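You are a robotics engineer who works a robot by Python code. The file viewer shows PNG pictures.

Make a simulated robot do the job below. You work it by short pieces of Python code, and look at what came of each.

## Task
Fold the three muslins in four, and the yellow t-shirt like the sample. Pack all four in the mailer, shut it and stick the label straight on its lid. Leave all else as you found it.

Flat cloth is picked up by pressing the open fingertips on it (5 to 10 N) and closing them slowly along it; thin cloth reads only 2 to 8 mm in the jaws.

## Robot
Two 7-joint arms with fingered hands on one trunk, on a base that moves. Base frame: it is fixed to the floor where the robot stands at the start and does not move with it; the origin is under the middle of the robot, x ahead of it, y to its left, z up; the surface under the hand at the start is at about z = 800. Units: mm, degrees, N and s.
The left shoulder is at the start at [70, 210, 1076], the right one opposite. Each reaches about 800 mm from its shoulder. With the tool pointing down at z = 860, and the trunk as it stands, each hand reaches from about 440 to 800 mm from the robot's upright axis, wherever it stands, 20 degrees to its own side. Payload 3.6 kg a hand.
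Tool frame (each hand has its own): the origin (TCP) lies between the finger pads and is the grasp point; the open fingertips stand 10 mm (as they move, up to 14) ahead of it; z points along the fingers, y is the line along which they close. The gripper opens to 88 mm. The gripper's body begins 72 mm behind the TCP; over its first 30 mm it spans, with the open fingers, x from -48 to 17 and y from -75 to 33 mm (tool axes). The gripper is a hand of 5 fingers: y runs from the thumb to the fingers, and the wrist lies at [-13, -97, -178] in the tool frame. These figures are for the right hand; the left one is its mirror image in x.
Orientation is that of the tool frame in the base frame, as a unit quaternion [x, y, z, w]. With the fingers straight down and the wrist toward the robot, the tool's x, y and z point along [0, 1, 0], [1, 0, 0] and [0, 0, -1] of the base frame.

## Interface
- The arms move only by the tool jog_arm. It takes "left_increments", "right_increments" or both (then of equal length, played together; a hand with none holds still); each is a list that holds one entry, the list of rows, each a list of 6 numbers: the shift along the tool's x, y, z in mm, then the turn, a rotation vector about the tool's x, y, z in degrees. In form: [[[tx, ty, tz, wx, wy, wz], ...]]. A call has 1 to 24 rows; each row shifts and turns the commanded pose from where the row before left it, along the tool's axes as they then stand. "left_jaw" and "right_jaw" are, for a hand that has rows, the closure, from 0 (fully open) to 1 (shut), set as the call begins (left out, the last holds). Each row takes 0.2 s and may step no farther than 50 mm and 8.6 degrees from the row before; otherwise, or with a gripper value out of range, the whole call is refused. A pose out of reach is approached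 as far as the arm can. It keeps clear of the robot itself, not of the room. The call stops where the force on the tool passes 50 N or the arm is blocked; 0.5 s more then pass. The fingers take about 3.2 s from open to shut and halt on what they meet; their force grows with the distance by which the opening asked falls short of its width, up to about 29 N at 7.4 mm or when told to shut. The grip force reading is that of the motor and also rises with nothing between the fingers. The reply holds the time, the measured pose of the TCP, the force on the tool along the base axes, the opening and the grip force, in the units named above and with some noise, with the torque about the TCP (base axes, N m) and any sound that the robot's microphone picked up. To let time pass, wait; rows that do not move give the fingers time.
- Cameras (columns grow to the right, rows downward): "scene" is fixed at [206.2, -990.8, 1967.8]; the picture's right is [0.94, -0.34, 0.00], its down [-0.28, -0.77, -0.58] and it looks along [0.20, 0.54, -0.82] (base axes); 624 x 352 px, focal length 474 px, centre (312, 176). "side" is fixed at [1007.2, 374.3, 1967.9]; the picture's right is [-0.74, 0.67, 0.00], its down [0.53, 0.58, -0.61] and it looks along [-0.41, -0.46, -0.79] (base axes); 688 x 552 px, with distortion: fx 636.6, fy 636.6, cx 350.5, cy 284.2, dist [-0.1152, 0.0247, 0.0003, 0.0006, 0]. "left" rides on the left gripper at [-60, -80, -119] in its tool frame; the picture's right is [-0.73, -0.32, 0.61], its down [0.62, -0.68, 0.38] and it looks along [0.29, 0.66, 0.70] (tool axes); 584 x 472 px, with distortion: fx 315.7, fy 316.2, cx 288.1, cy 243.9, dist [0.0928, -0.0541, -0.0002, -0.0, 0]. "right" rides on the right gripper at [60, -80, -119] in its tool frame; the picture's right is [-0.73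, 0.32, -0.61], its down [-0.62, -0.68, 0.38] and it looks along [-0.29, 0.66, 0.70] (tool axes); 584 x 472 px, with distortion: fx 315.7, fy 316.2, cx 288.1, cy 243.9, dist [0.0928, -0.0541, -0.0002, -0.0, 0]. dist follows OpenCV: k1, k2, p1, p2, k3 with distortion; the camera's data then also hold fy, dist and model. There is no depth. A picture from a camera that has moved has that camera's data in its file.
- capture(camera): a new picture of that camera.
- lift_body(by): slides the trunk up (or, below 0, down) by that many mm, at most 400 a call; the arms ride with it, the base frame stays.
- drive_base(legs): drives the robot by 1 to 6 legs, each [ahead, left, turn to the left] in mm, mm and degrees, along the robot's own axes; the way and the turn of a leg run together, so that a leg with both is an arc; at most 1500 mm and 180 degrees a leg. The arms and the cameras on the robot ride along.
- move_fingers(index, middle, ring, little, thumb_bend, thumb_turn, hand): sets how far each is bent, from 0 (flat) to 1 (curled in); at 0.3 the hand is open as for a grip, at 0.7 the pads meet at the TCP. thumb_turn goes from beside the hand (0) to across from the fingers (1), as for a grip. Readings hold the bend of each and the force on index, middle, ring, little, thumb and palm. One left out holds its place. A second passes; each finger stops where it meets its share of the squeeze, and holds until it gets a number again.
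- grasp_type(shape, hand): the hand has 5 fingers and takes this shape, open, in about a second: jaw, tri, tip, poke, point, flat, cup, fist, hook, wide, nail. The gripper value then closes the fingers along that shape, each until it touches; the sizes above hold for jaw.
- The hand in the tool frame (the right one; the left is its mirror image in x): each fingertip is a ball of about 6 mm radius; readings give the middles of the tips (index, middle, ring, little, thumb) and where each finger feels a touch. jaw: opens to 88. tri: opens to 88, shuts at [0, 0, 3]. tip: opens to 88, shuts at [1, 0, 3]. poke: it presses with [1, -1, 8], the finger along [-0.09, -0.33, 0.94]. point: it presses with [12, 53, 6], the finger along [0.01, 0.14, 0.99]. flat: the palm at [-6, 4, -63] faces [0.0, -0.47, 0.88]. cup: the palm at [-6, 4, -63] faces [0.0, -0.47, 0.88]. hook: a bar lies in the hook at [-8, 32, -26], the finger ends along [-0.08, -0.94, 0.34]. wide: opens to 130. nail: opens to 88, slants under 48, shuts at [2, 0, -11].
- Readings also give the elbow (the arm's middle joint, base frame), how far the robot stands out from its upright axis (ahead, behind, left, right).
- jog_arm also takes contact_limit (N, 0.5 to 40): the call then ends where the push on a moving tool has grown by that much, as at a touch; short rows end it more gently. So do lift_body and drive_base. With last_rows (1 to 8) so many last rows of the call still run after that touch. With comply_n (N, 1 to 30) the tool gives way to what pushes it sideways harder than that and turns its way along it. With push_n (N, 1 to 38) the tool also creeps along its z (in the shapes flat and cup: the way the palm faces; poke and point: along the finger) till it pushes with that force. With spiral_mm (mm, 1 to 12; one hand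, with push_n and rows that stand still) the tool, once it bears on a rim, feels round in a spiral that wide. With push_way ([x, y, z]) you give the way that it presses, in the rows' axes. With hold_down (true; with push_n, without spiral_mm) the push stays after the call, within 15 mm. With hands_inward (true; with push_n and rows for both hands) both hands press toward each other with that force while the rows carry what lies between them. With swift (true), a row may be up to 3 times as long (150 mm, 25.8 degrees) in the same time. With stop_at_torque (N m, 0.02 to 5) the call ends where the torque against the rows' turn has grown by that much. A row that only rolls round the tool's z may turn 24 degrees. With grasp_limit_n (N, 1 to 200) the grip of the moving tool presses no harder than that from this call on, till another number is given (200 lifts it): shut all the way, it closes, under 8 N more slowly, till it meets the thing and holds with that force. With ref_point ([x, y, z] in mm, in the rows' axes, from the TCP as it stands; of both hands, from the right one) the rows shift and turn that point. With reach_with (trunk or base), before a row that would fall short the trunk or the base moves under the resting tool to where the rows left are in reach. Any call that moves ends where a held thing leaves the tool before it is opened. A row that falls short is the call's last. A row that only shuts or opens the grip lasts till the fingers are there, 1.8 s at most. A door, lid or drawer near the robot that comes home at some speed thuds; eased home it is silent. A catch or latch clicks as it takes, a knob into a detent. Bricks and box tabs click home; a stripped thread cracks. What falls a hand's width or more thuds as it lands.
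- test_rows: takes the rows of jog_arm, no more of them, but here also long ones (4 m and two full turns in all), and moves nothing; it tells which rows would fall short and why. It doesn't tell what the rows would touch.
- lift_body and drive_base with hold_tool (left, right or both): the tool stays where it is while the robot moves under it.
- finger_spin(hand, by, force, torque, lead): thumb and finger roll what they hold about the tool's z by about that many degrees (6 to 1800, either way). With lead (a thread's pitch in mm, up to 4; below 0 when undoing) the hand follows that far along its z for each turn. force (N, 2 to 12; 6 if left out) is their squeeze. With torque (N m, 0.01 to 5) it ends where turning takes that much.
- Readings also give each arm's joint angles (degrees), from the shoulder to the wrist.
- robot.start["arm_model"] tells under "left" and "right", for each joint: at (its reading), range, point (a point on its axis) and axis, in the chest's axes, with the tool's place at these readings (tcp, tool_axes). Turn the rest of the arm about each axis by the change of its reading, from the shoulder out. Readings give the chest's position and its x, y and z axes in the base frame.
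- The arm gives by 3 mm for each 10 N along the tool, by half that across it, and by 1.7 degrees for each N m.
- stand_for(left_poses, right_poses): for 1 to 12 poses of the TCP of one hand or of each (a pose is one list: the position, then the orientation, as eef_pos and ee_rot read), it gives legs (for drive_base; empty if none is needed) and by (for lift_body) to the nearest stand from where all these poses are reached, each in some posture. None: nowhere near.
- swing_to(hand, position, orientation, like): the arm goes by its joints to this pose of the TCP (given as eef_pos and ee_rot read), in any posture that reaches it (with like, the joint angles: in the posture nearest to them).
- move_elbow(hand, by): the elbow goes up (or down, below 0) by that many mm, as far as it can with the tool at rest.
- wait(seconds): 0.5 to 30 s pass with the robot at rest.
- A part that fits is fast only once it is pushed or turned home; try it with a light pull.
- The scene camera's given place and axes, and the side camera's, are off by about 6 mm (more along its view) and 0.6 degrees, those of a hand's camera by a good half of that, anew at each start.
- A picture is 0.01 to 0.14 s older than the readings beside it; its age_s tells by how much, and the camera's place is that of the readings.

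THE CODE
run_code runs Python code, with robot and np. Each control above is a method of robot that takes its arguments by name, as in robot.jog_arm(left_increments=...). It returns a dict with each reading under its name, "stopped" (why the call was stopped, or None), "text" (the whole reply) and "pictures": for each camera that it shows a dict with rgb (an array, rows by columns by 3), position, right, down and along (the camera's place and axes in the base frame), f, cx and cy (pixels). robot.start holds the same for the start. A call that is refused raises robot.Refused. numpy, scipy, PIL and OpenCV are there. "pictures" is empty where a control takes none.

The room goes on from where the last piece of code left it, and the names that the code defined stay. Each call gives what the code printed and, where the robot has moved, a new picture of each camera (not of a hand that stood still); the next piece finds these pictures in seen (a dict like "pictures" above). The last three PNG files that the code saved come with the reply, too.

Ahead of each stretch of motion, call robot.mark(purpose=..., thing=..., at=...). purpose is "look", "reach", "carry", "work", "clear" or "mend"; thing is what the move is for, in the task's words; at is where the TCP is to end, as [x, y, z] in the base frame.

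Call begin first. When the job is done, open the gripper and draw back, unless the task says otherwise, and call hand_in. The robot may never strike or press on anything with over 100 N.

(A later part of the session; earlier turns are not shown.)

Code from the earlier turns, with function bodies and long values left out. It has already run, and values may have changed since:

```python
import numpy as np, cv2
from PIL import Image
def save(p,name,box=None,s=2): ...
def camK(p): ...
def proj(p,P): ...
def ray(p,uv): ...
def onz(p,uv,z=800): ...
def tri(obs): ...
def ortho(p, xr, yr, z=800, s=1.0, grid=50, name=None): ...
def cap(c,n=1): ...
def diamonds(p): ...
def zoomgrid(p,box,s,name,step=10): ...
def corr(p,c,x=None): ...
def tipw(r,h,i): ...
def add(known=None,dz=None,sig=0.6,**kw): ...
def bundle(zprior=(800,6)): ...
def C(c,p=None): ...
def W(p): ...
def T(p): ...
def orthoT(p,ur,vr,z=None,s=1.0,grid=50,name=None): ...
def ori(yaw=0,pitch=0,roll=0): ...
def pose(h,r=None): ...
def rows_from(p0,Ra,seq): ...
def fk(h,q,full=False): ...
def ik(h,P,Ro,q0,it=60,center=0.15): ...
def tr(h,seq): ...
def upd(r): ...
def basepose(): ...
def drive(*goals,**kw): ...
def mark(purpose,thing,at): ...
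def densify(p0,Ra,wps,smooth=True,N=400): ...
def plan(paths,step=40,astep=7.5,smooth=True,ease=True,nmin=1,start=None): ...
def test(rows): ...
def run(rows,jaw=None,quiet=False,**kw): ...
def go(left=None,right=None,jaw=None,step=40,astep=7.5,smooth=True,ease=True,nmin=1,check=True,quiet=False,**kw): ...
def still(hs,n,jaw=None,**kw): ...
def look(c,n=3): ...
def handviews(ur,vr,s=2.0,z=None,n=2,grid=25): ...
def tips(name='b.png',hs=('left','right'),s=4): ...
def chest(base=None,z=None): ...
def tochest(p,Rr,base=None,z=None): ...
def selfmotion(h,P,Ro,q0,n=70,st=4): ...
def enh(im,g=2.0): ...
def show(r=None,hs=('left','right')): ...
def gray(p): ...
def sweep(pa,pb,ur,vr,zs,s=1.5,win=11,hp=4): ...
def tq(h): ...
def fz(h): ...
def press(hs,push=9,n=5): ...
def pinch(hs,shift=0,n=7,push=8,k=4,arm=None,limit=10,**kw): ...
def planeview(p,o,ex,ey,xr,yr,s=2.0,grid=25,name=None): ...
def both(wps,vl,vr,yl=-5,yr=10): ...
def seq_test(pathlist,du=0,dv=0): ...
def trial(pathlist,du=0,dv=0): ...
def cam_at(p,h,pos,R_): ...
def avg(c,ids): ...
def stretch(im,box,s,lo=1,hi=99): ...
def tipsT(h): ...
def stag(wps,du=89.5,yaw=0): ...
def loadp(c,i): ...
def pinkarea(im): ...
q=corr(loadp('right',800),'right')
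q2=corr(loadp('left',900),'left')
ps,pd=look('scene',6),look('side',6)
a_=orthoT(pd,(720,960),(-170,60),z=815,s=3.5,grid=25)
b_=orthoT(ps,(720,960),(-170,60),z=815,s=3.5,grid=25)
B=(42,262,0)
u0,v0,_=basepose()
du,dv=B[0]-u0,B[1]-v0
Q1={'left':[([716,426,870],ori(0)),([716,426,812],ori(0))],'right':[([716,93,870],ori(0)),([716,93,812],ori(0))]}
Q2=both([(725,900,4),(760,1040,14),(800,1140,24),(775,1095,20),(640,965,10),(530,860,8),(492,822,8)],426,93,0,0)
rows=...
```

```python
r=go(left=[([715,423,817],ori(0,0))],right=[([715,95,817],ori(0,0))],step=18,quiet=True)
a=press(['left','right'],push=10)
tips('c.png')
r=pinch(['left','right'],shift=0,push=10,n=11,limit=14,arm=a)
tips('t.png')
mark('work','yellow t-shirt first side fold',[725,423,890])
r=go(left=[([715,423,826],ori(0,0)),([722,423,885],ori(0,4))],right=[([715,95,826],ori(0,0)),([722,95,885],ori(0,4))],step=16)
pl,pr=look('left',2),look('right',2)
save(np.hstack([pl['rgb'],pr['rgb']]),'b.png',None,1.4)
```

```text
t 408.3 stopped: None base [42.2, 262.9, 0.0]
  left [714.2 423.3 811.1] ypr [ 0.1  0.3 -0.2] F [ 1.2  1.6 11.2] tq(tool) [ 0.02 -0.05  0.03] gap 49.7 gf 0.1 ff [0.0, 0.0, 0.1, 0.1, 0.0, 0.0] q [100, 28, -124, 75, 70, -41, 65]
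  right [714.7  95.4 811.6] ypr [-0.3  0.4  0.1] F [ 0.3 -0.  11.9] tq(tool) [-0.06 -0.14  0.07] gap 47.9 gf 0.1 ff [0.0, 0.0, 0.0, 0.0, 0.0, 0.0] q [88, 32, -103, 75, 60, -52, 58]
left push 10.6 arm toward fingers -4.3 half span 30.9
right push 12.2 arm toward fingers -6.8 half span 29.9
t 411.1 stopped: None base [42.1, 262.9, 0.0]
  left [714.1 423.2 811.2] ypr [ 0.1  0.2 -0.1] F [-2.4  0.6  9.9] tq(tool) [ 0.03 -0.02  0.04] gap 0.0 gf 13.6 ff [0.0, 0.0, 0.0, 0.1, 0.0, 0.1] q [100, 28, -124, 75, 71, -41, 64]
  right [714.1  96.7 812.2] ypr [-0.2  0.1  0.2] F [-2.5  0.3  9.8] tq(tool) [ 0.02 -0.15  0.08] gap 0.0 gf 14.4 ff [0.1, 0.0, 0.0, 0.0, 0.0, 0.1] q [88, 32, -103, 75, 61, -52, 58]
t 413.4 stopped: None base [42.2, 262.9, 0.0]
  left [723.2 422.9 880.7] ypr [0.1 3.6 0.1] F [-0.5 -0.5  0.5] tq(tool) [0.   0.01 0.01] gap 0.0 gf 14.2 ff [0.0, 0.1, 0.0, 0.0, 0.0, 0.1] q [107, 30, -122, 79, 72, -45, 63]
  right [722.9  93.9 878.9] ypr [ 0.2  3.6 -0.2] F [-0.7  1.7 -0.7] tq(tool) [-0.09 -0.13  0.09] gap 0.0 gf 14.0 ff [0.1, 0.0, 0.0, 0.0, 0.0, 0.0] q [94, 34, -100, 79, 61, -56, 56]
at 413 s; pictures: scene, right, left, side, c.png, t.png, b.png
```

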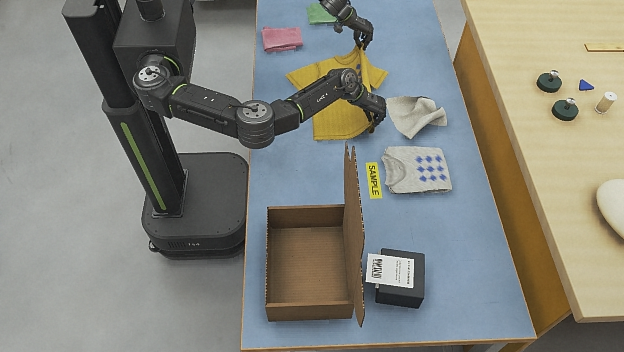

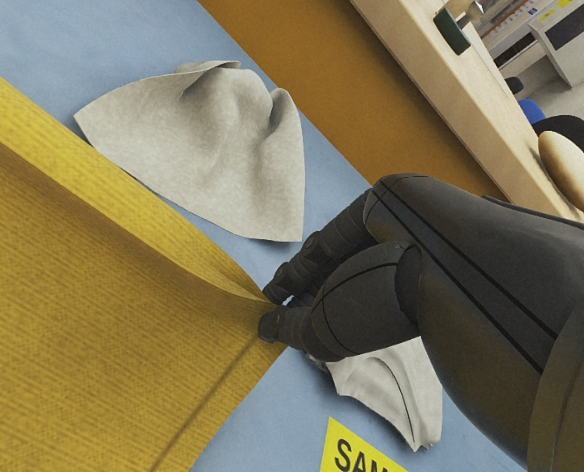

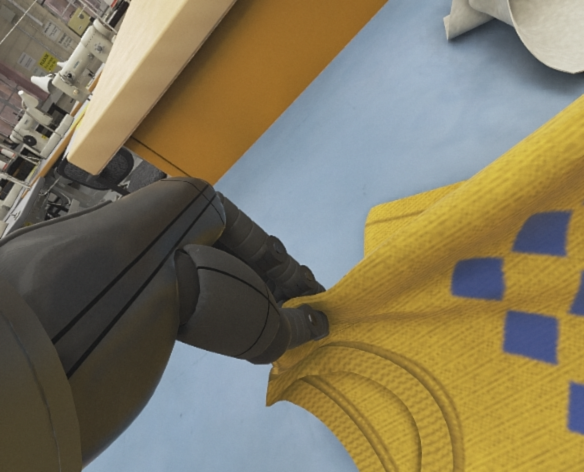

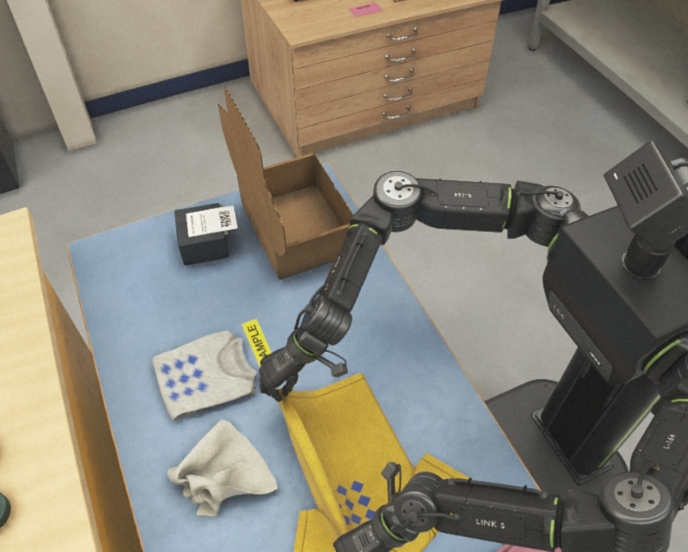

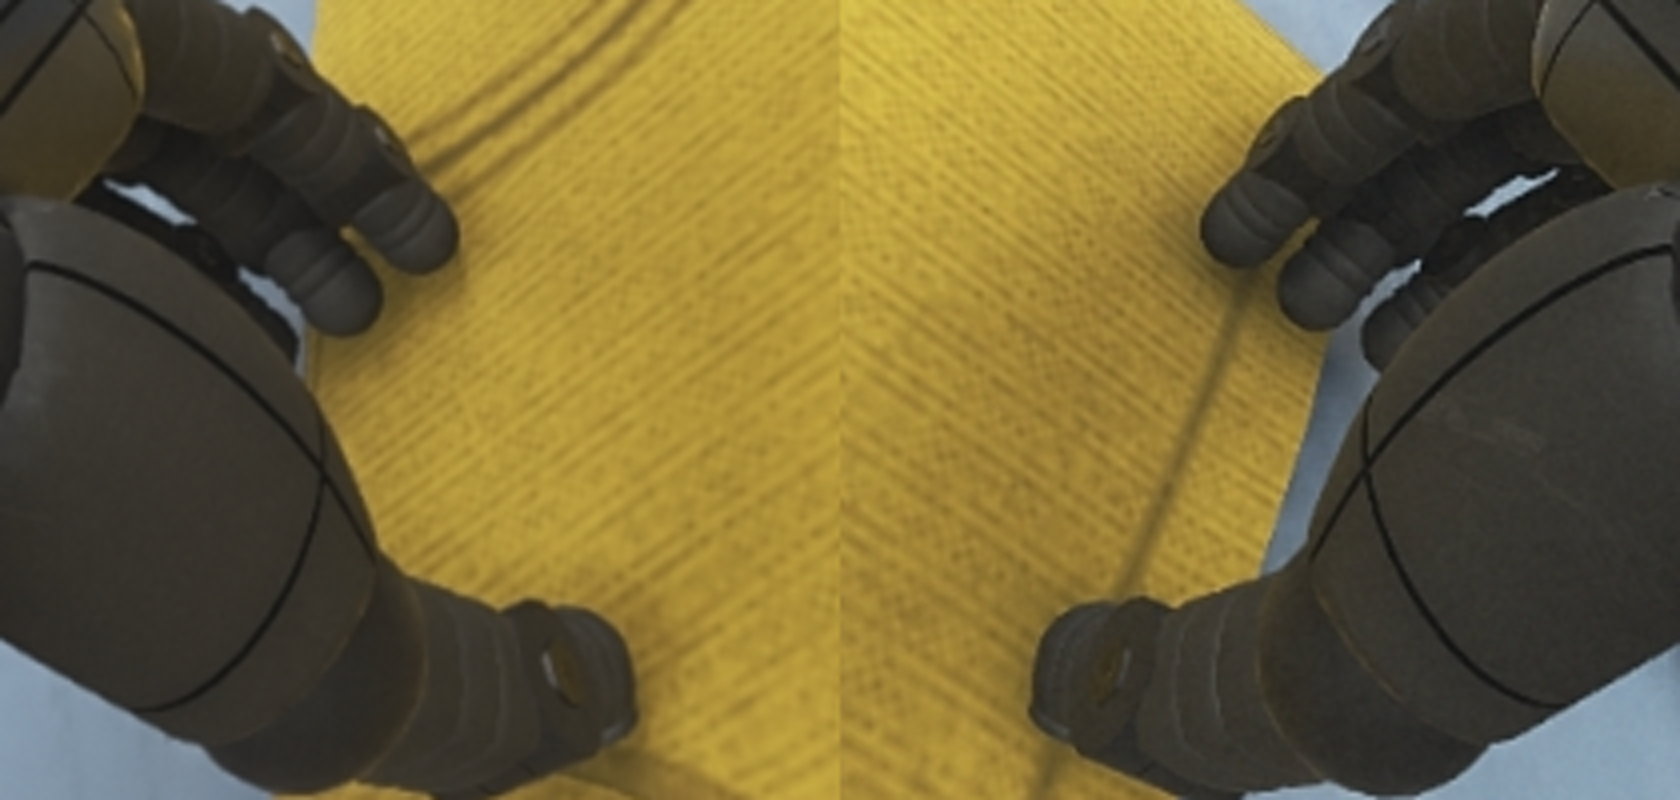

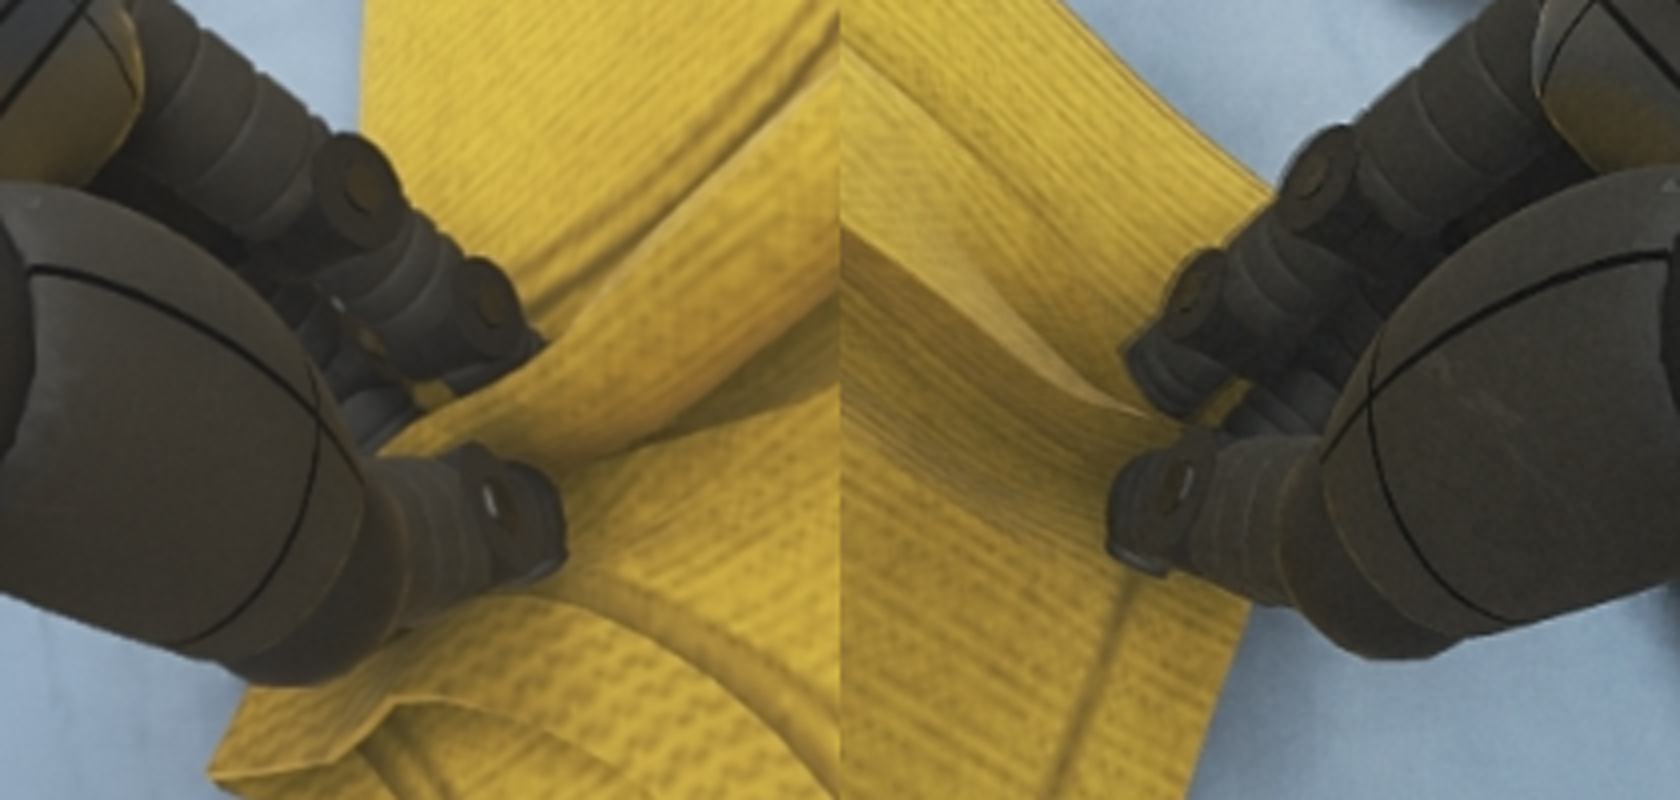

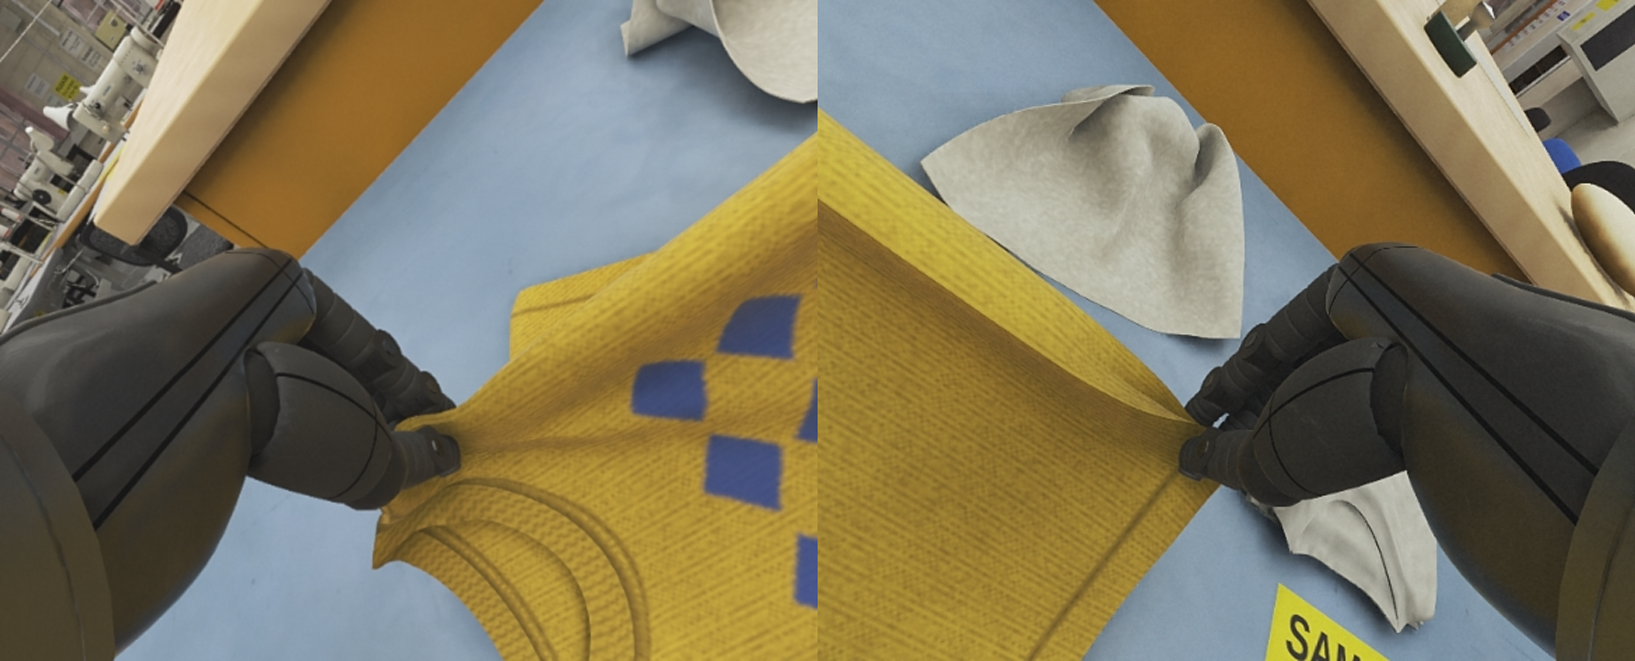

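```python
rows=plan(both([(740,980,10),(775,1080,18),(796,1140,24)],426,92,0,0),step=26)
if test(rows):
    mark('work','yellow t-shirt first side fold',[796,426,1140])
    r=run(rows)
    pd,ps=look('side',2),look('scene',2)
    save(pd['rgb'],'a.png',(130,250,480,552),3.4);save(ps['rgb'],'b.png',(290,0,470,160),6)
    pl,pr=look('left',2),look('right',2)
    save(np.hstack([pl['rgb'],pr['rgb']]),'c.png',None,1.4)
```

```text
t 416.6 stopped: None base [42.2, 262.9, 0.0]
  left [ 795.4  425.8 1140.3] ypr [-0.2 24.2  0.2] F [ 0.1 -1.9  0.9] tq(tool) [ 0.11  0.13 -0.07] gap 0.0 gf 13.9 ff [0.0, 0.1, 0.1, 0.1, 0.1, 0.1] q [120, 23, -111, 58, 80, -48, 44]
  right [ 795.4   92.2 1140.6] ypr [ 0.  24.1 -0.2] F [-1.2  0.6  0.3] tq(tool) [0.   0.03 0.03] gap 0.0 gf 13.7 ff [0.0, 0.0, 0.0, 0.1, 0.0, 0.1] q [111, 25, -92, 58, 66, -56, 41]
at 417 s; pictures: scene, right, left, side, a.png, b.png, c.png
```

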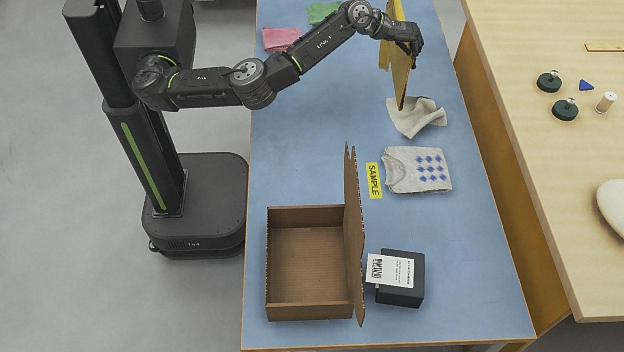

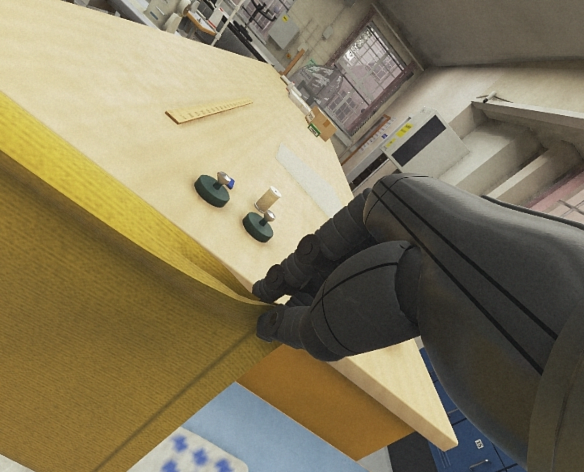

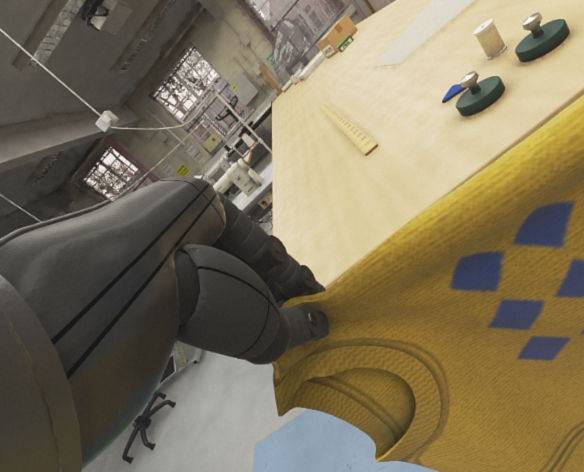

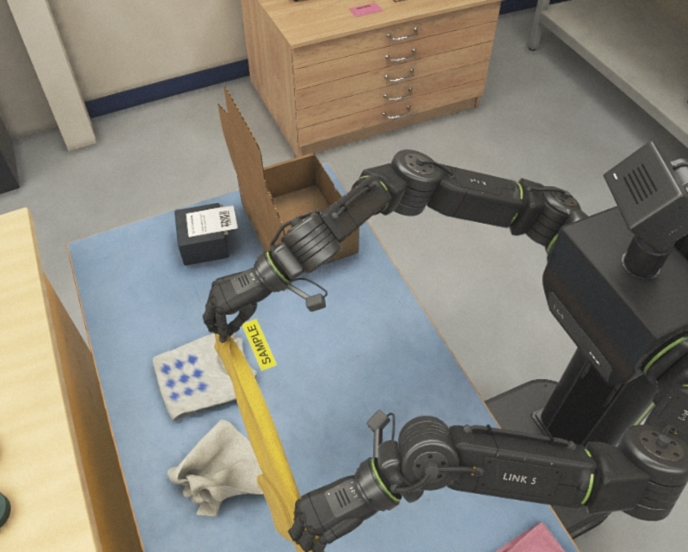

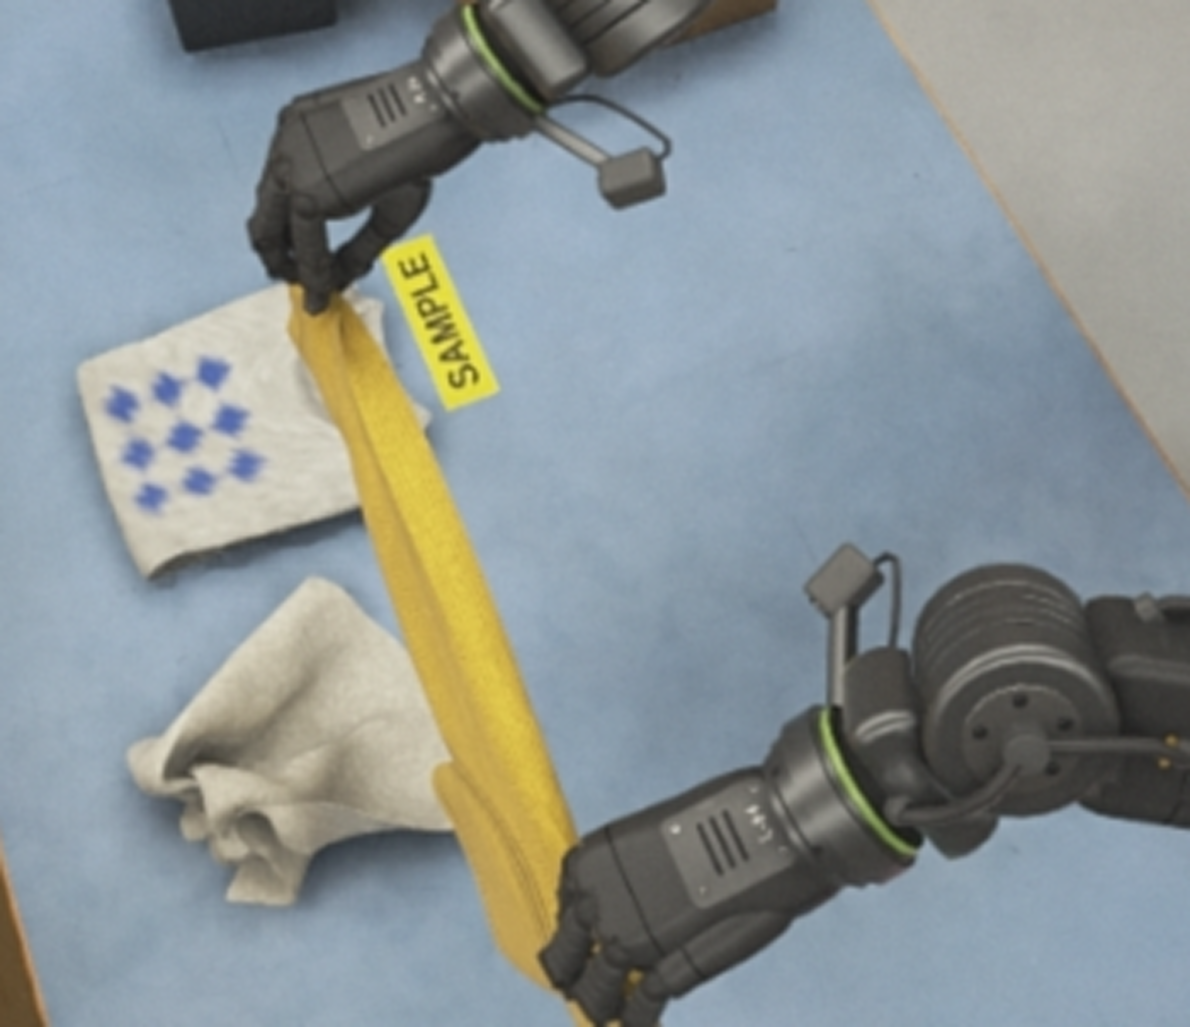

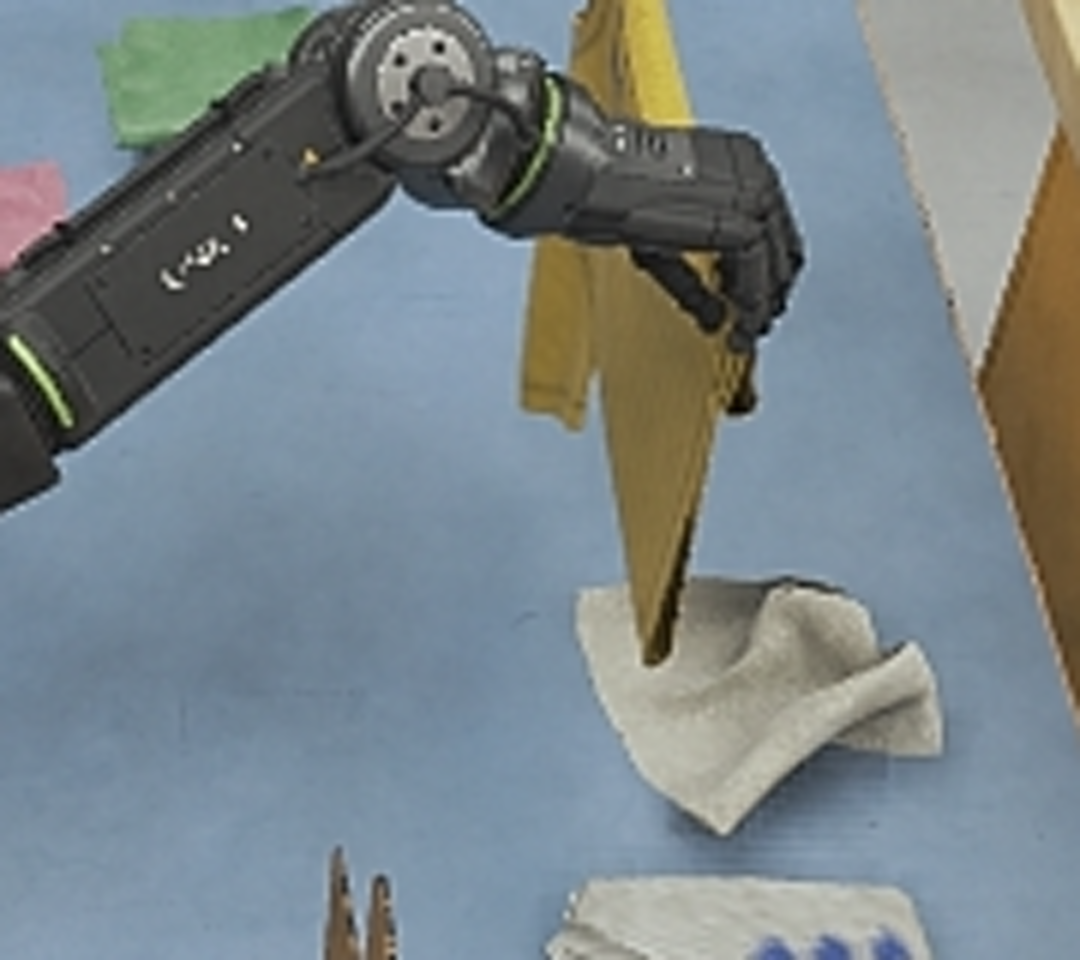

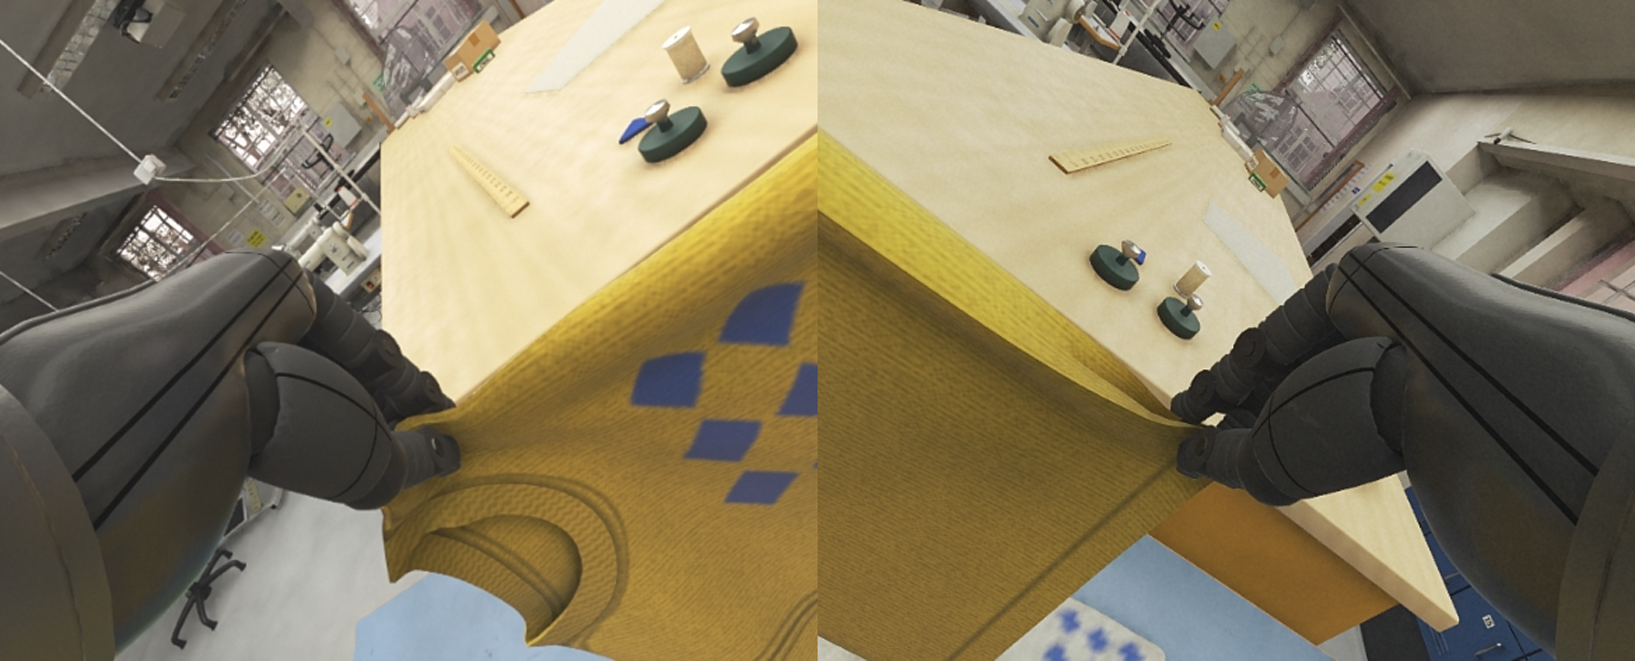

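```python
rows=plan(both([(750,1112,22),(690,1050,17),(600,955,11),(515,865,7),(474,826,6)],425,93,0,0),step=36)
if test(rows):
    mark('work','yellow t-shirt first side fold',[474,425,826])
    r=run(rows)
    pd,ps=look('side',3),look('scene',3)
    a_=orthoT(pd,(400,860),(20,520),z=805,s=1.6,grid=50);b_=orthoT(ps,(400,860),(20,520),z=805,s=1.6,grid=50)
    Image.fromarray(np.hstack([a_,b_])).save('a.png')
    pl,pr=look('left',2),look('right',2)
    save(np.hstack([pl['rgb'],pr['rgb']]),'c.png',None,1.4)
```

```text
t 420.8 stopped: None base [42.2, 262.9, 0.0]
  left [473.6 424.  825.5] ypr [ 0.1  6.2 -0.3] F [-0.4 -0.8  0.7] tq(tool) [ 0.01  0.04 -0.03] gap 0.0 gf 14.4 ff [0.0, 0.0, 0.0, 0.0, 0.0, 0.0] q [110, 51, -132, 141, 31, -70, 107]
  right [474.   94.1 825.4] ypr [-0.2  6.3  0.4] F [-1.2  1.3  0.6] tq(tool) [-0.12 -0.1   0.09] gap 0.0 gf 13.9 ff [0.0, 0.0, 0.0, 0.0, 0.0, 0.0] q [91, 58, -111, 141, 30, -76, 95]
at 421 s; pictures: scene, right, left, side, a.png, c.png
```

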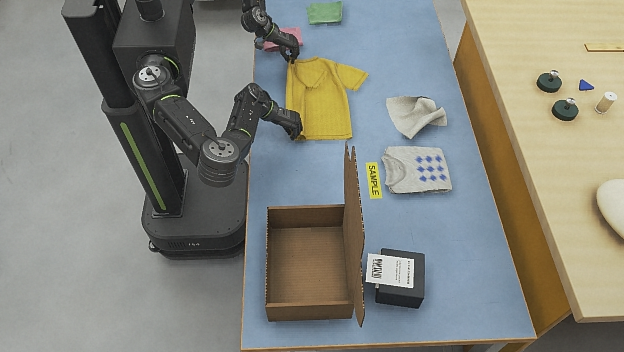

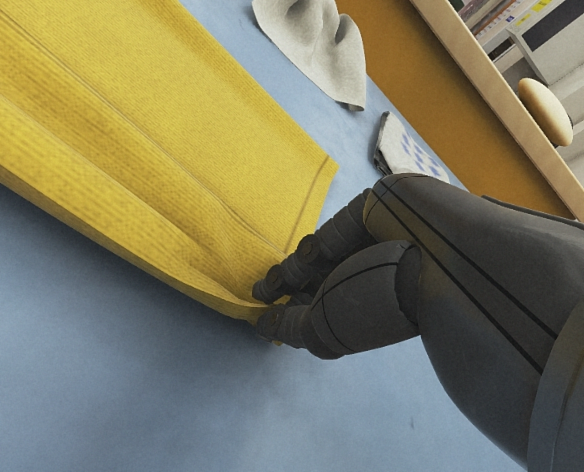

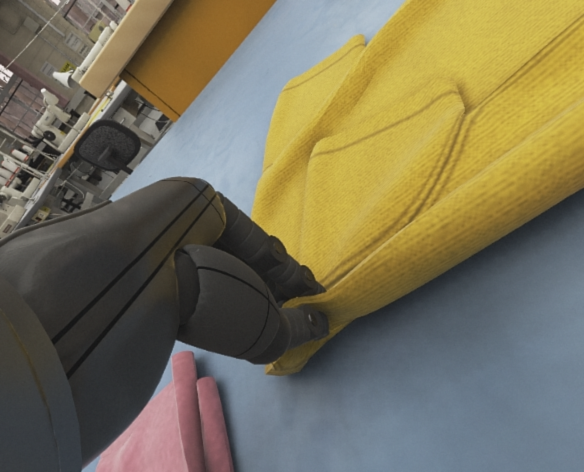

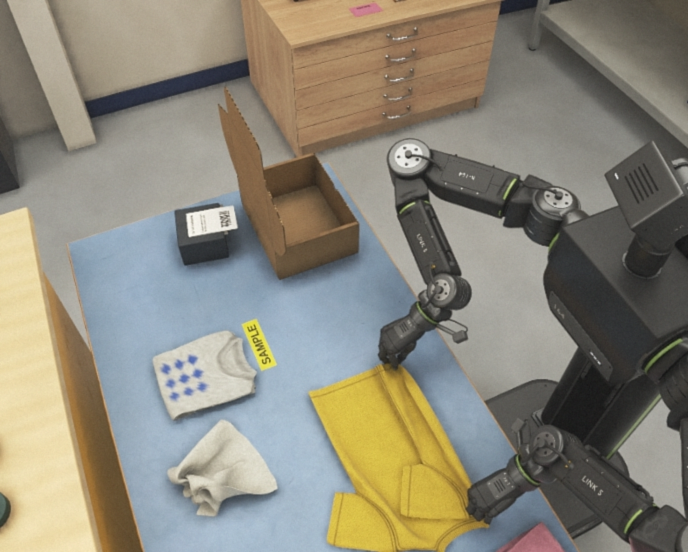

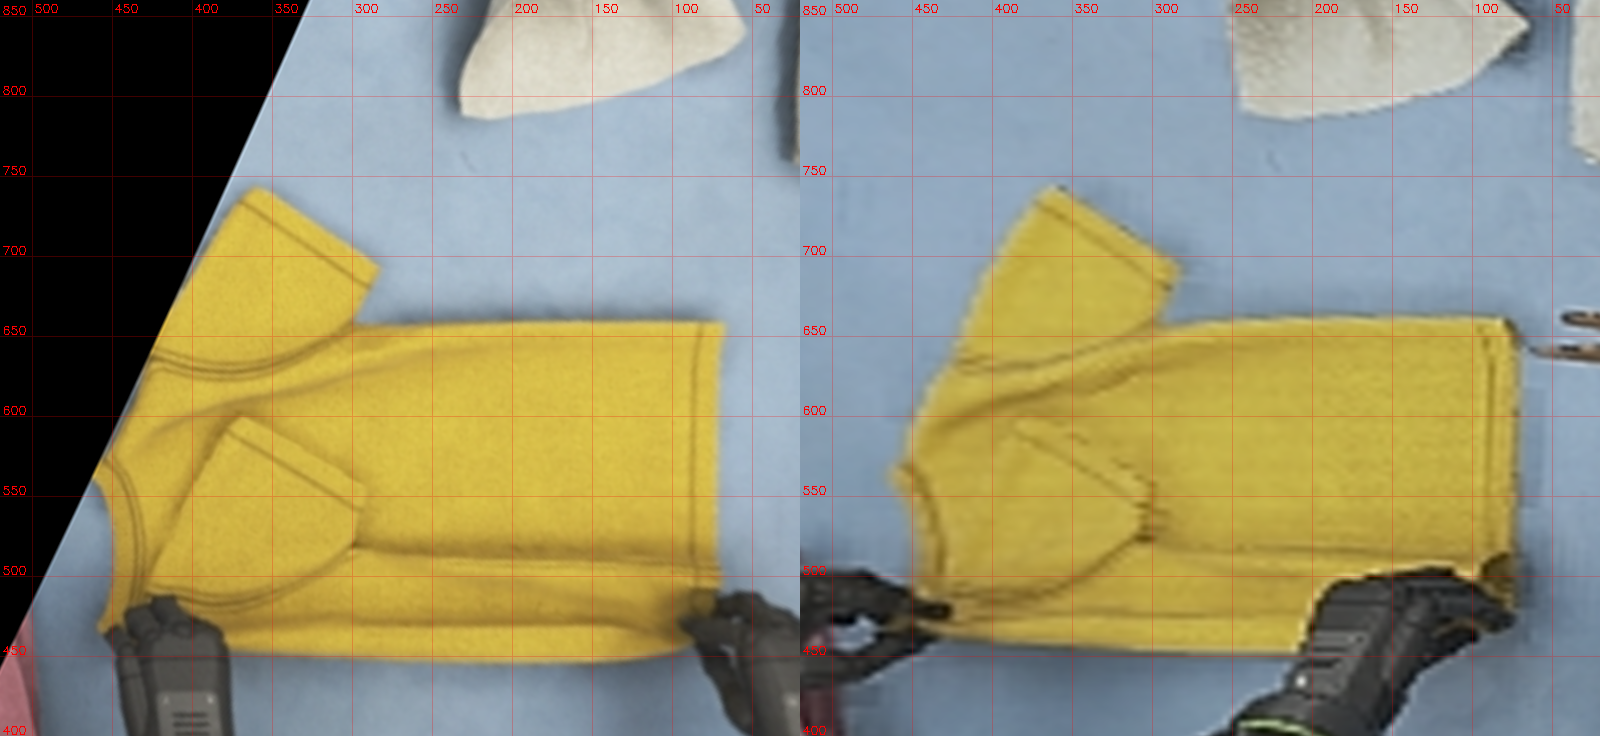

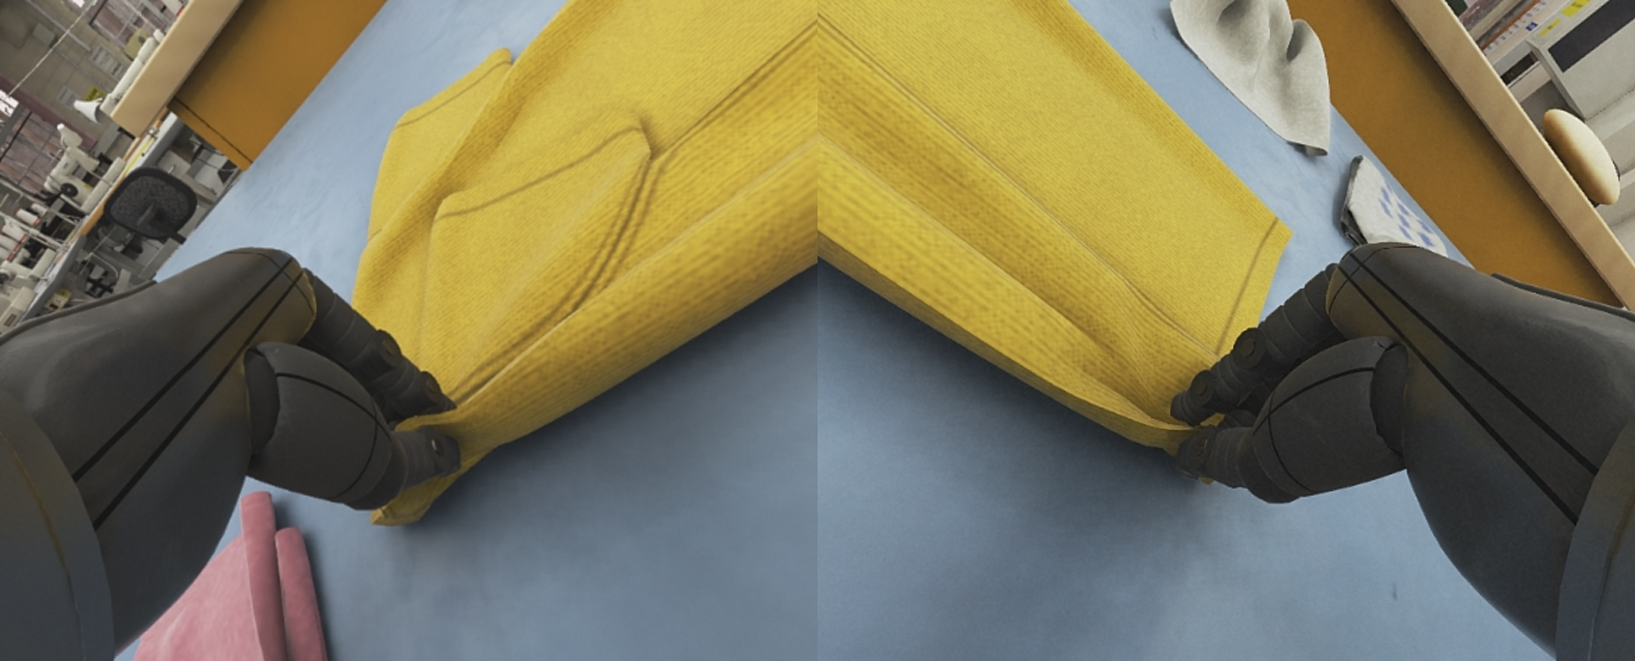

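```python
mark('work','yellow t-shirt first side fold',[432,425,825])
r=drive((2,263,0))
pd,ps=look('side',3),look('scene',3)
a_=orthoT(pd,(370,800),(20,520),z=805,s=1.6,grid=50);b_=orthoT(ps,(370,800),(20,520),z=805,s=1.6,grid=50)
Image.fromarray(np.hstack([a_,b_])).save('b.png')
```

```text
t 422.0 stopped: None base [4.7, 259.4, -0.1]
  left [432.4 424.1 826.5] ypr [ 0.1  6.3 -0.3] F [ 0.  -0.4  0.5] tq(tool) [0.04 0.   0.02] gap 0.0 gf 13.6 ff [0.1, 0.0, 0.0, 0.0, 0.1, 0.1] q [110, 51, -132, 141, 31, -70, 107]
  right [432.7  93.9 826.6] ypr [-0.2  6.3  0.4] F [-0.4  1.  -0.5] tq(tool) [-0.06 -0.06  0.04] gap 0.0 gf 14.2 ff [0.1, 0.1, 0.0, 0.0, 0.0, 0.0] q [91, 58, -111, 141, 30, -76, 95]
at 422 s; pictures: scene, right, left, side, b.png
```

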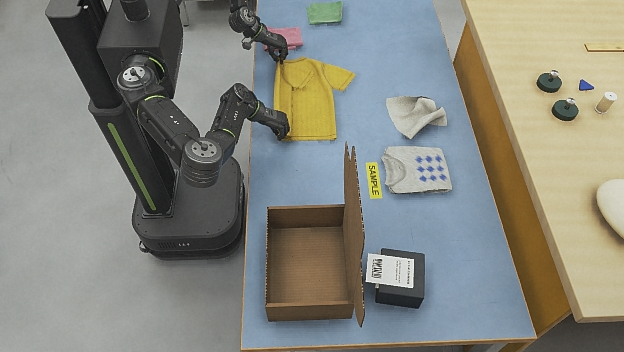

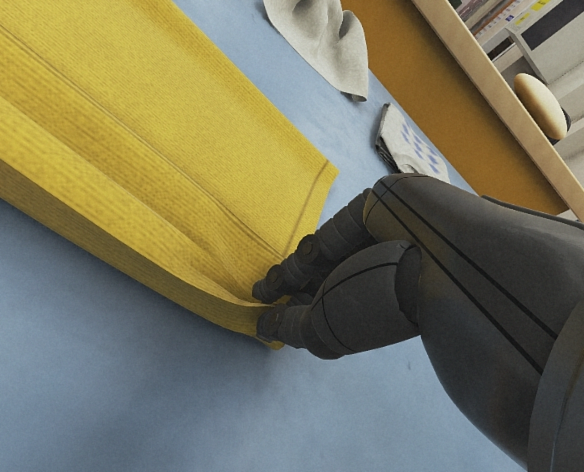

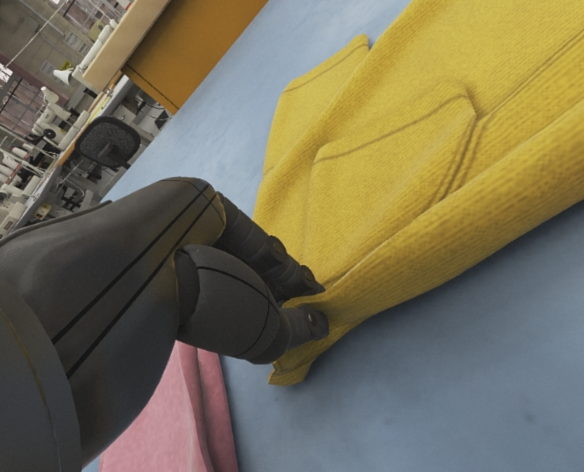

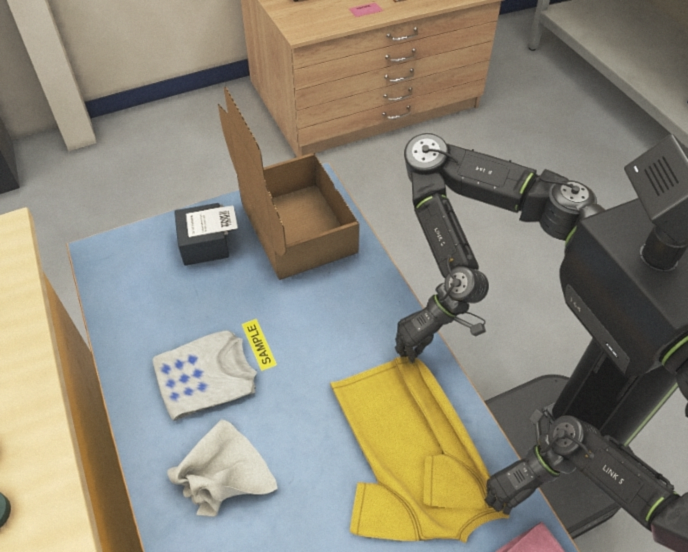

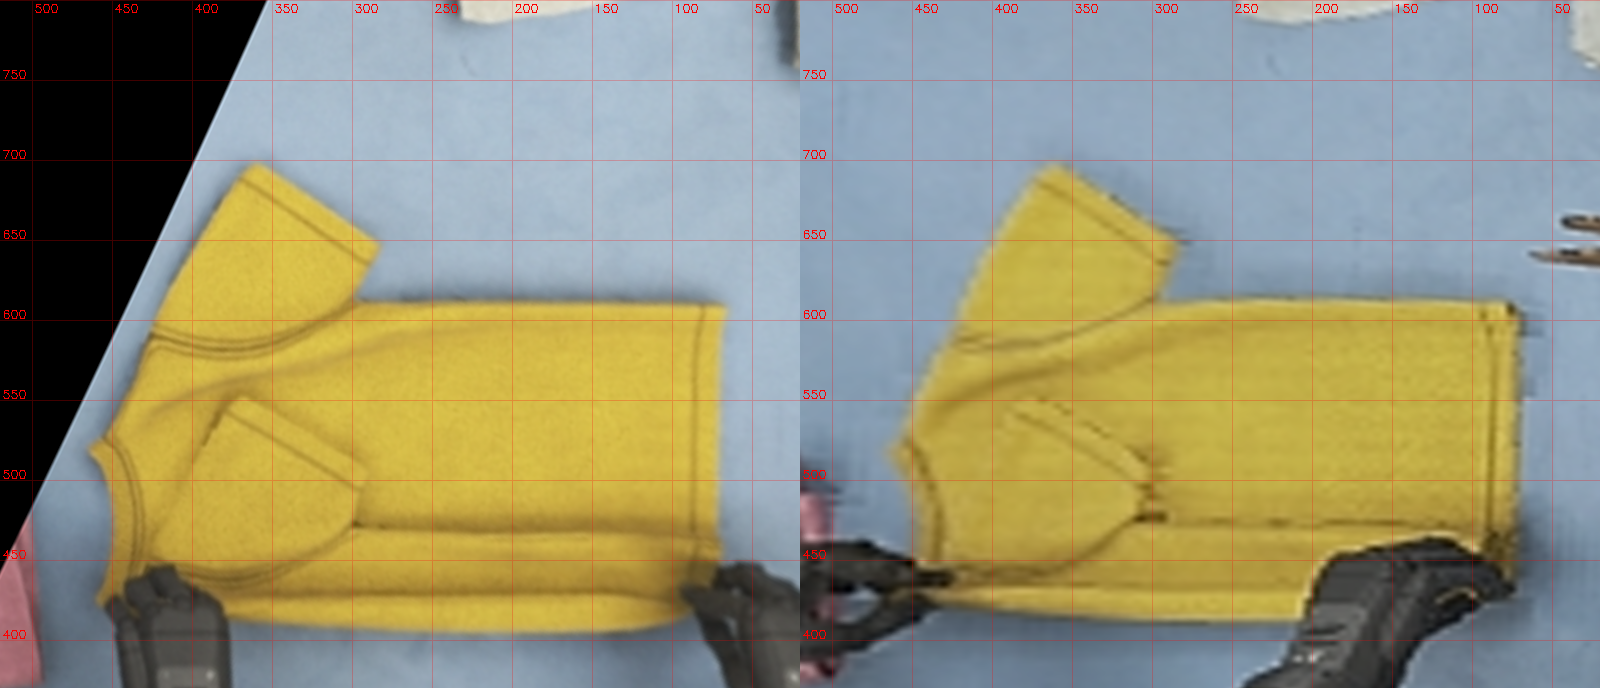

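```python
mark('clear','yellow t-shirt',[412,425,860])
rows=plan(both([(424,824,3),(408,823,0)],424,94,0,0),nmin=5,ease=False)
if test(rows):
    r=run(rows,jaw=0.62,quiet=True)
    r=go(left=[([408,424,852],ori(0,0)),([480,400,890],ori(-6,0)),([600,360,880],ori(-20,0))],right=[([408,94,852],ori(0,0)),([470,92,885],ori(0,0)),([560,92,875],ori(0,0))],step=34)
    pd,ps=look('side',3),look('scene',3)
    a_=orthoT(pd,(370,800),(20,520),z=805,s=1.6,grid=50);b_=orthoT(ps,(370,800),(20,520),z=805,s=1.6,grid=50)
    Image.fromarray(np.hstack([a_,b_])).save('b.png')
    pl,pr=handviews((480,760),(40,480),s=1.8,z=805)
```

```text
t 426.1 stopped: None base [4.7, 259.4, -0.1]
  left [599.9 358.4 879.9] ypr [-19.9  -0.3   0.2] F [-0.5  0.6  0.1] tq(tool) [-0.06 -0.05  0.03] gap 32.9 gf 0.1 ff [0.0, 0.0, 0.0, 0.1, 0.1, 0.1] q [112, 32, -123, 97, 75, -42, 55]
  right [559.9  92.1 874.5] ypr [ 0.1  0.  -0.3] F [-0.9  0.9 -0.3] tq(tool) [-0.11 -0.12  0.06] gap 33.2 gf 0.1 ff [0.1, 0.0, 0.0, 0.1, 0.2, 0.0] q [106, 46, -114, 111, 59, -61, 76]
at 426 s; pictures: scene, right, left, side, b.png, a.png
```

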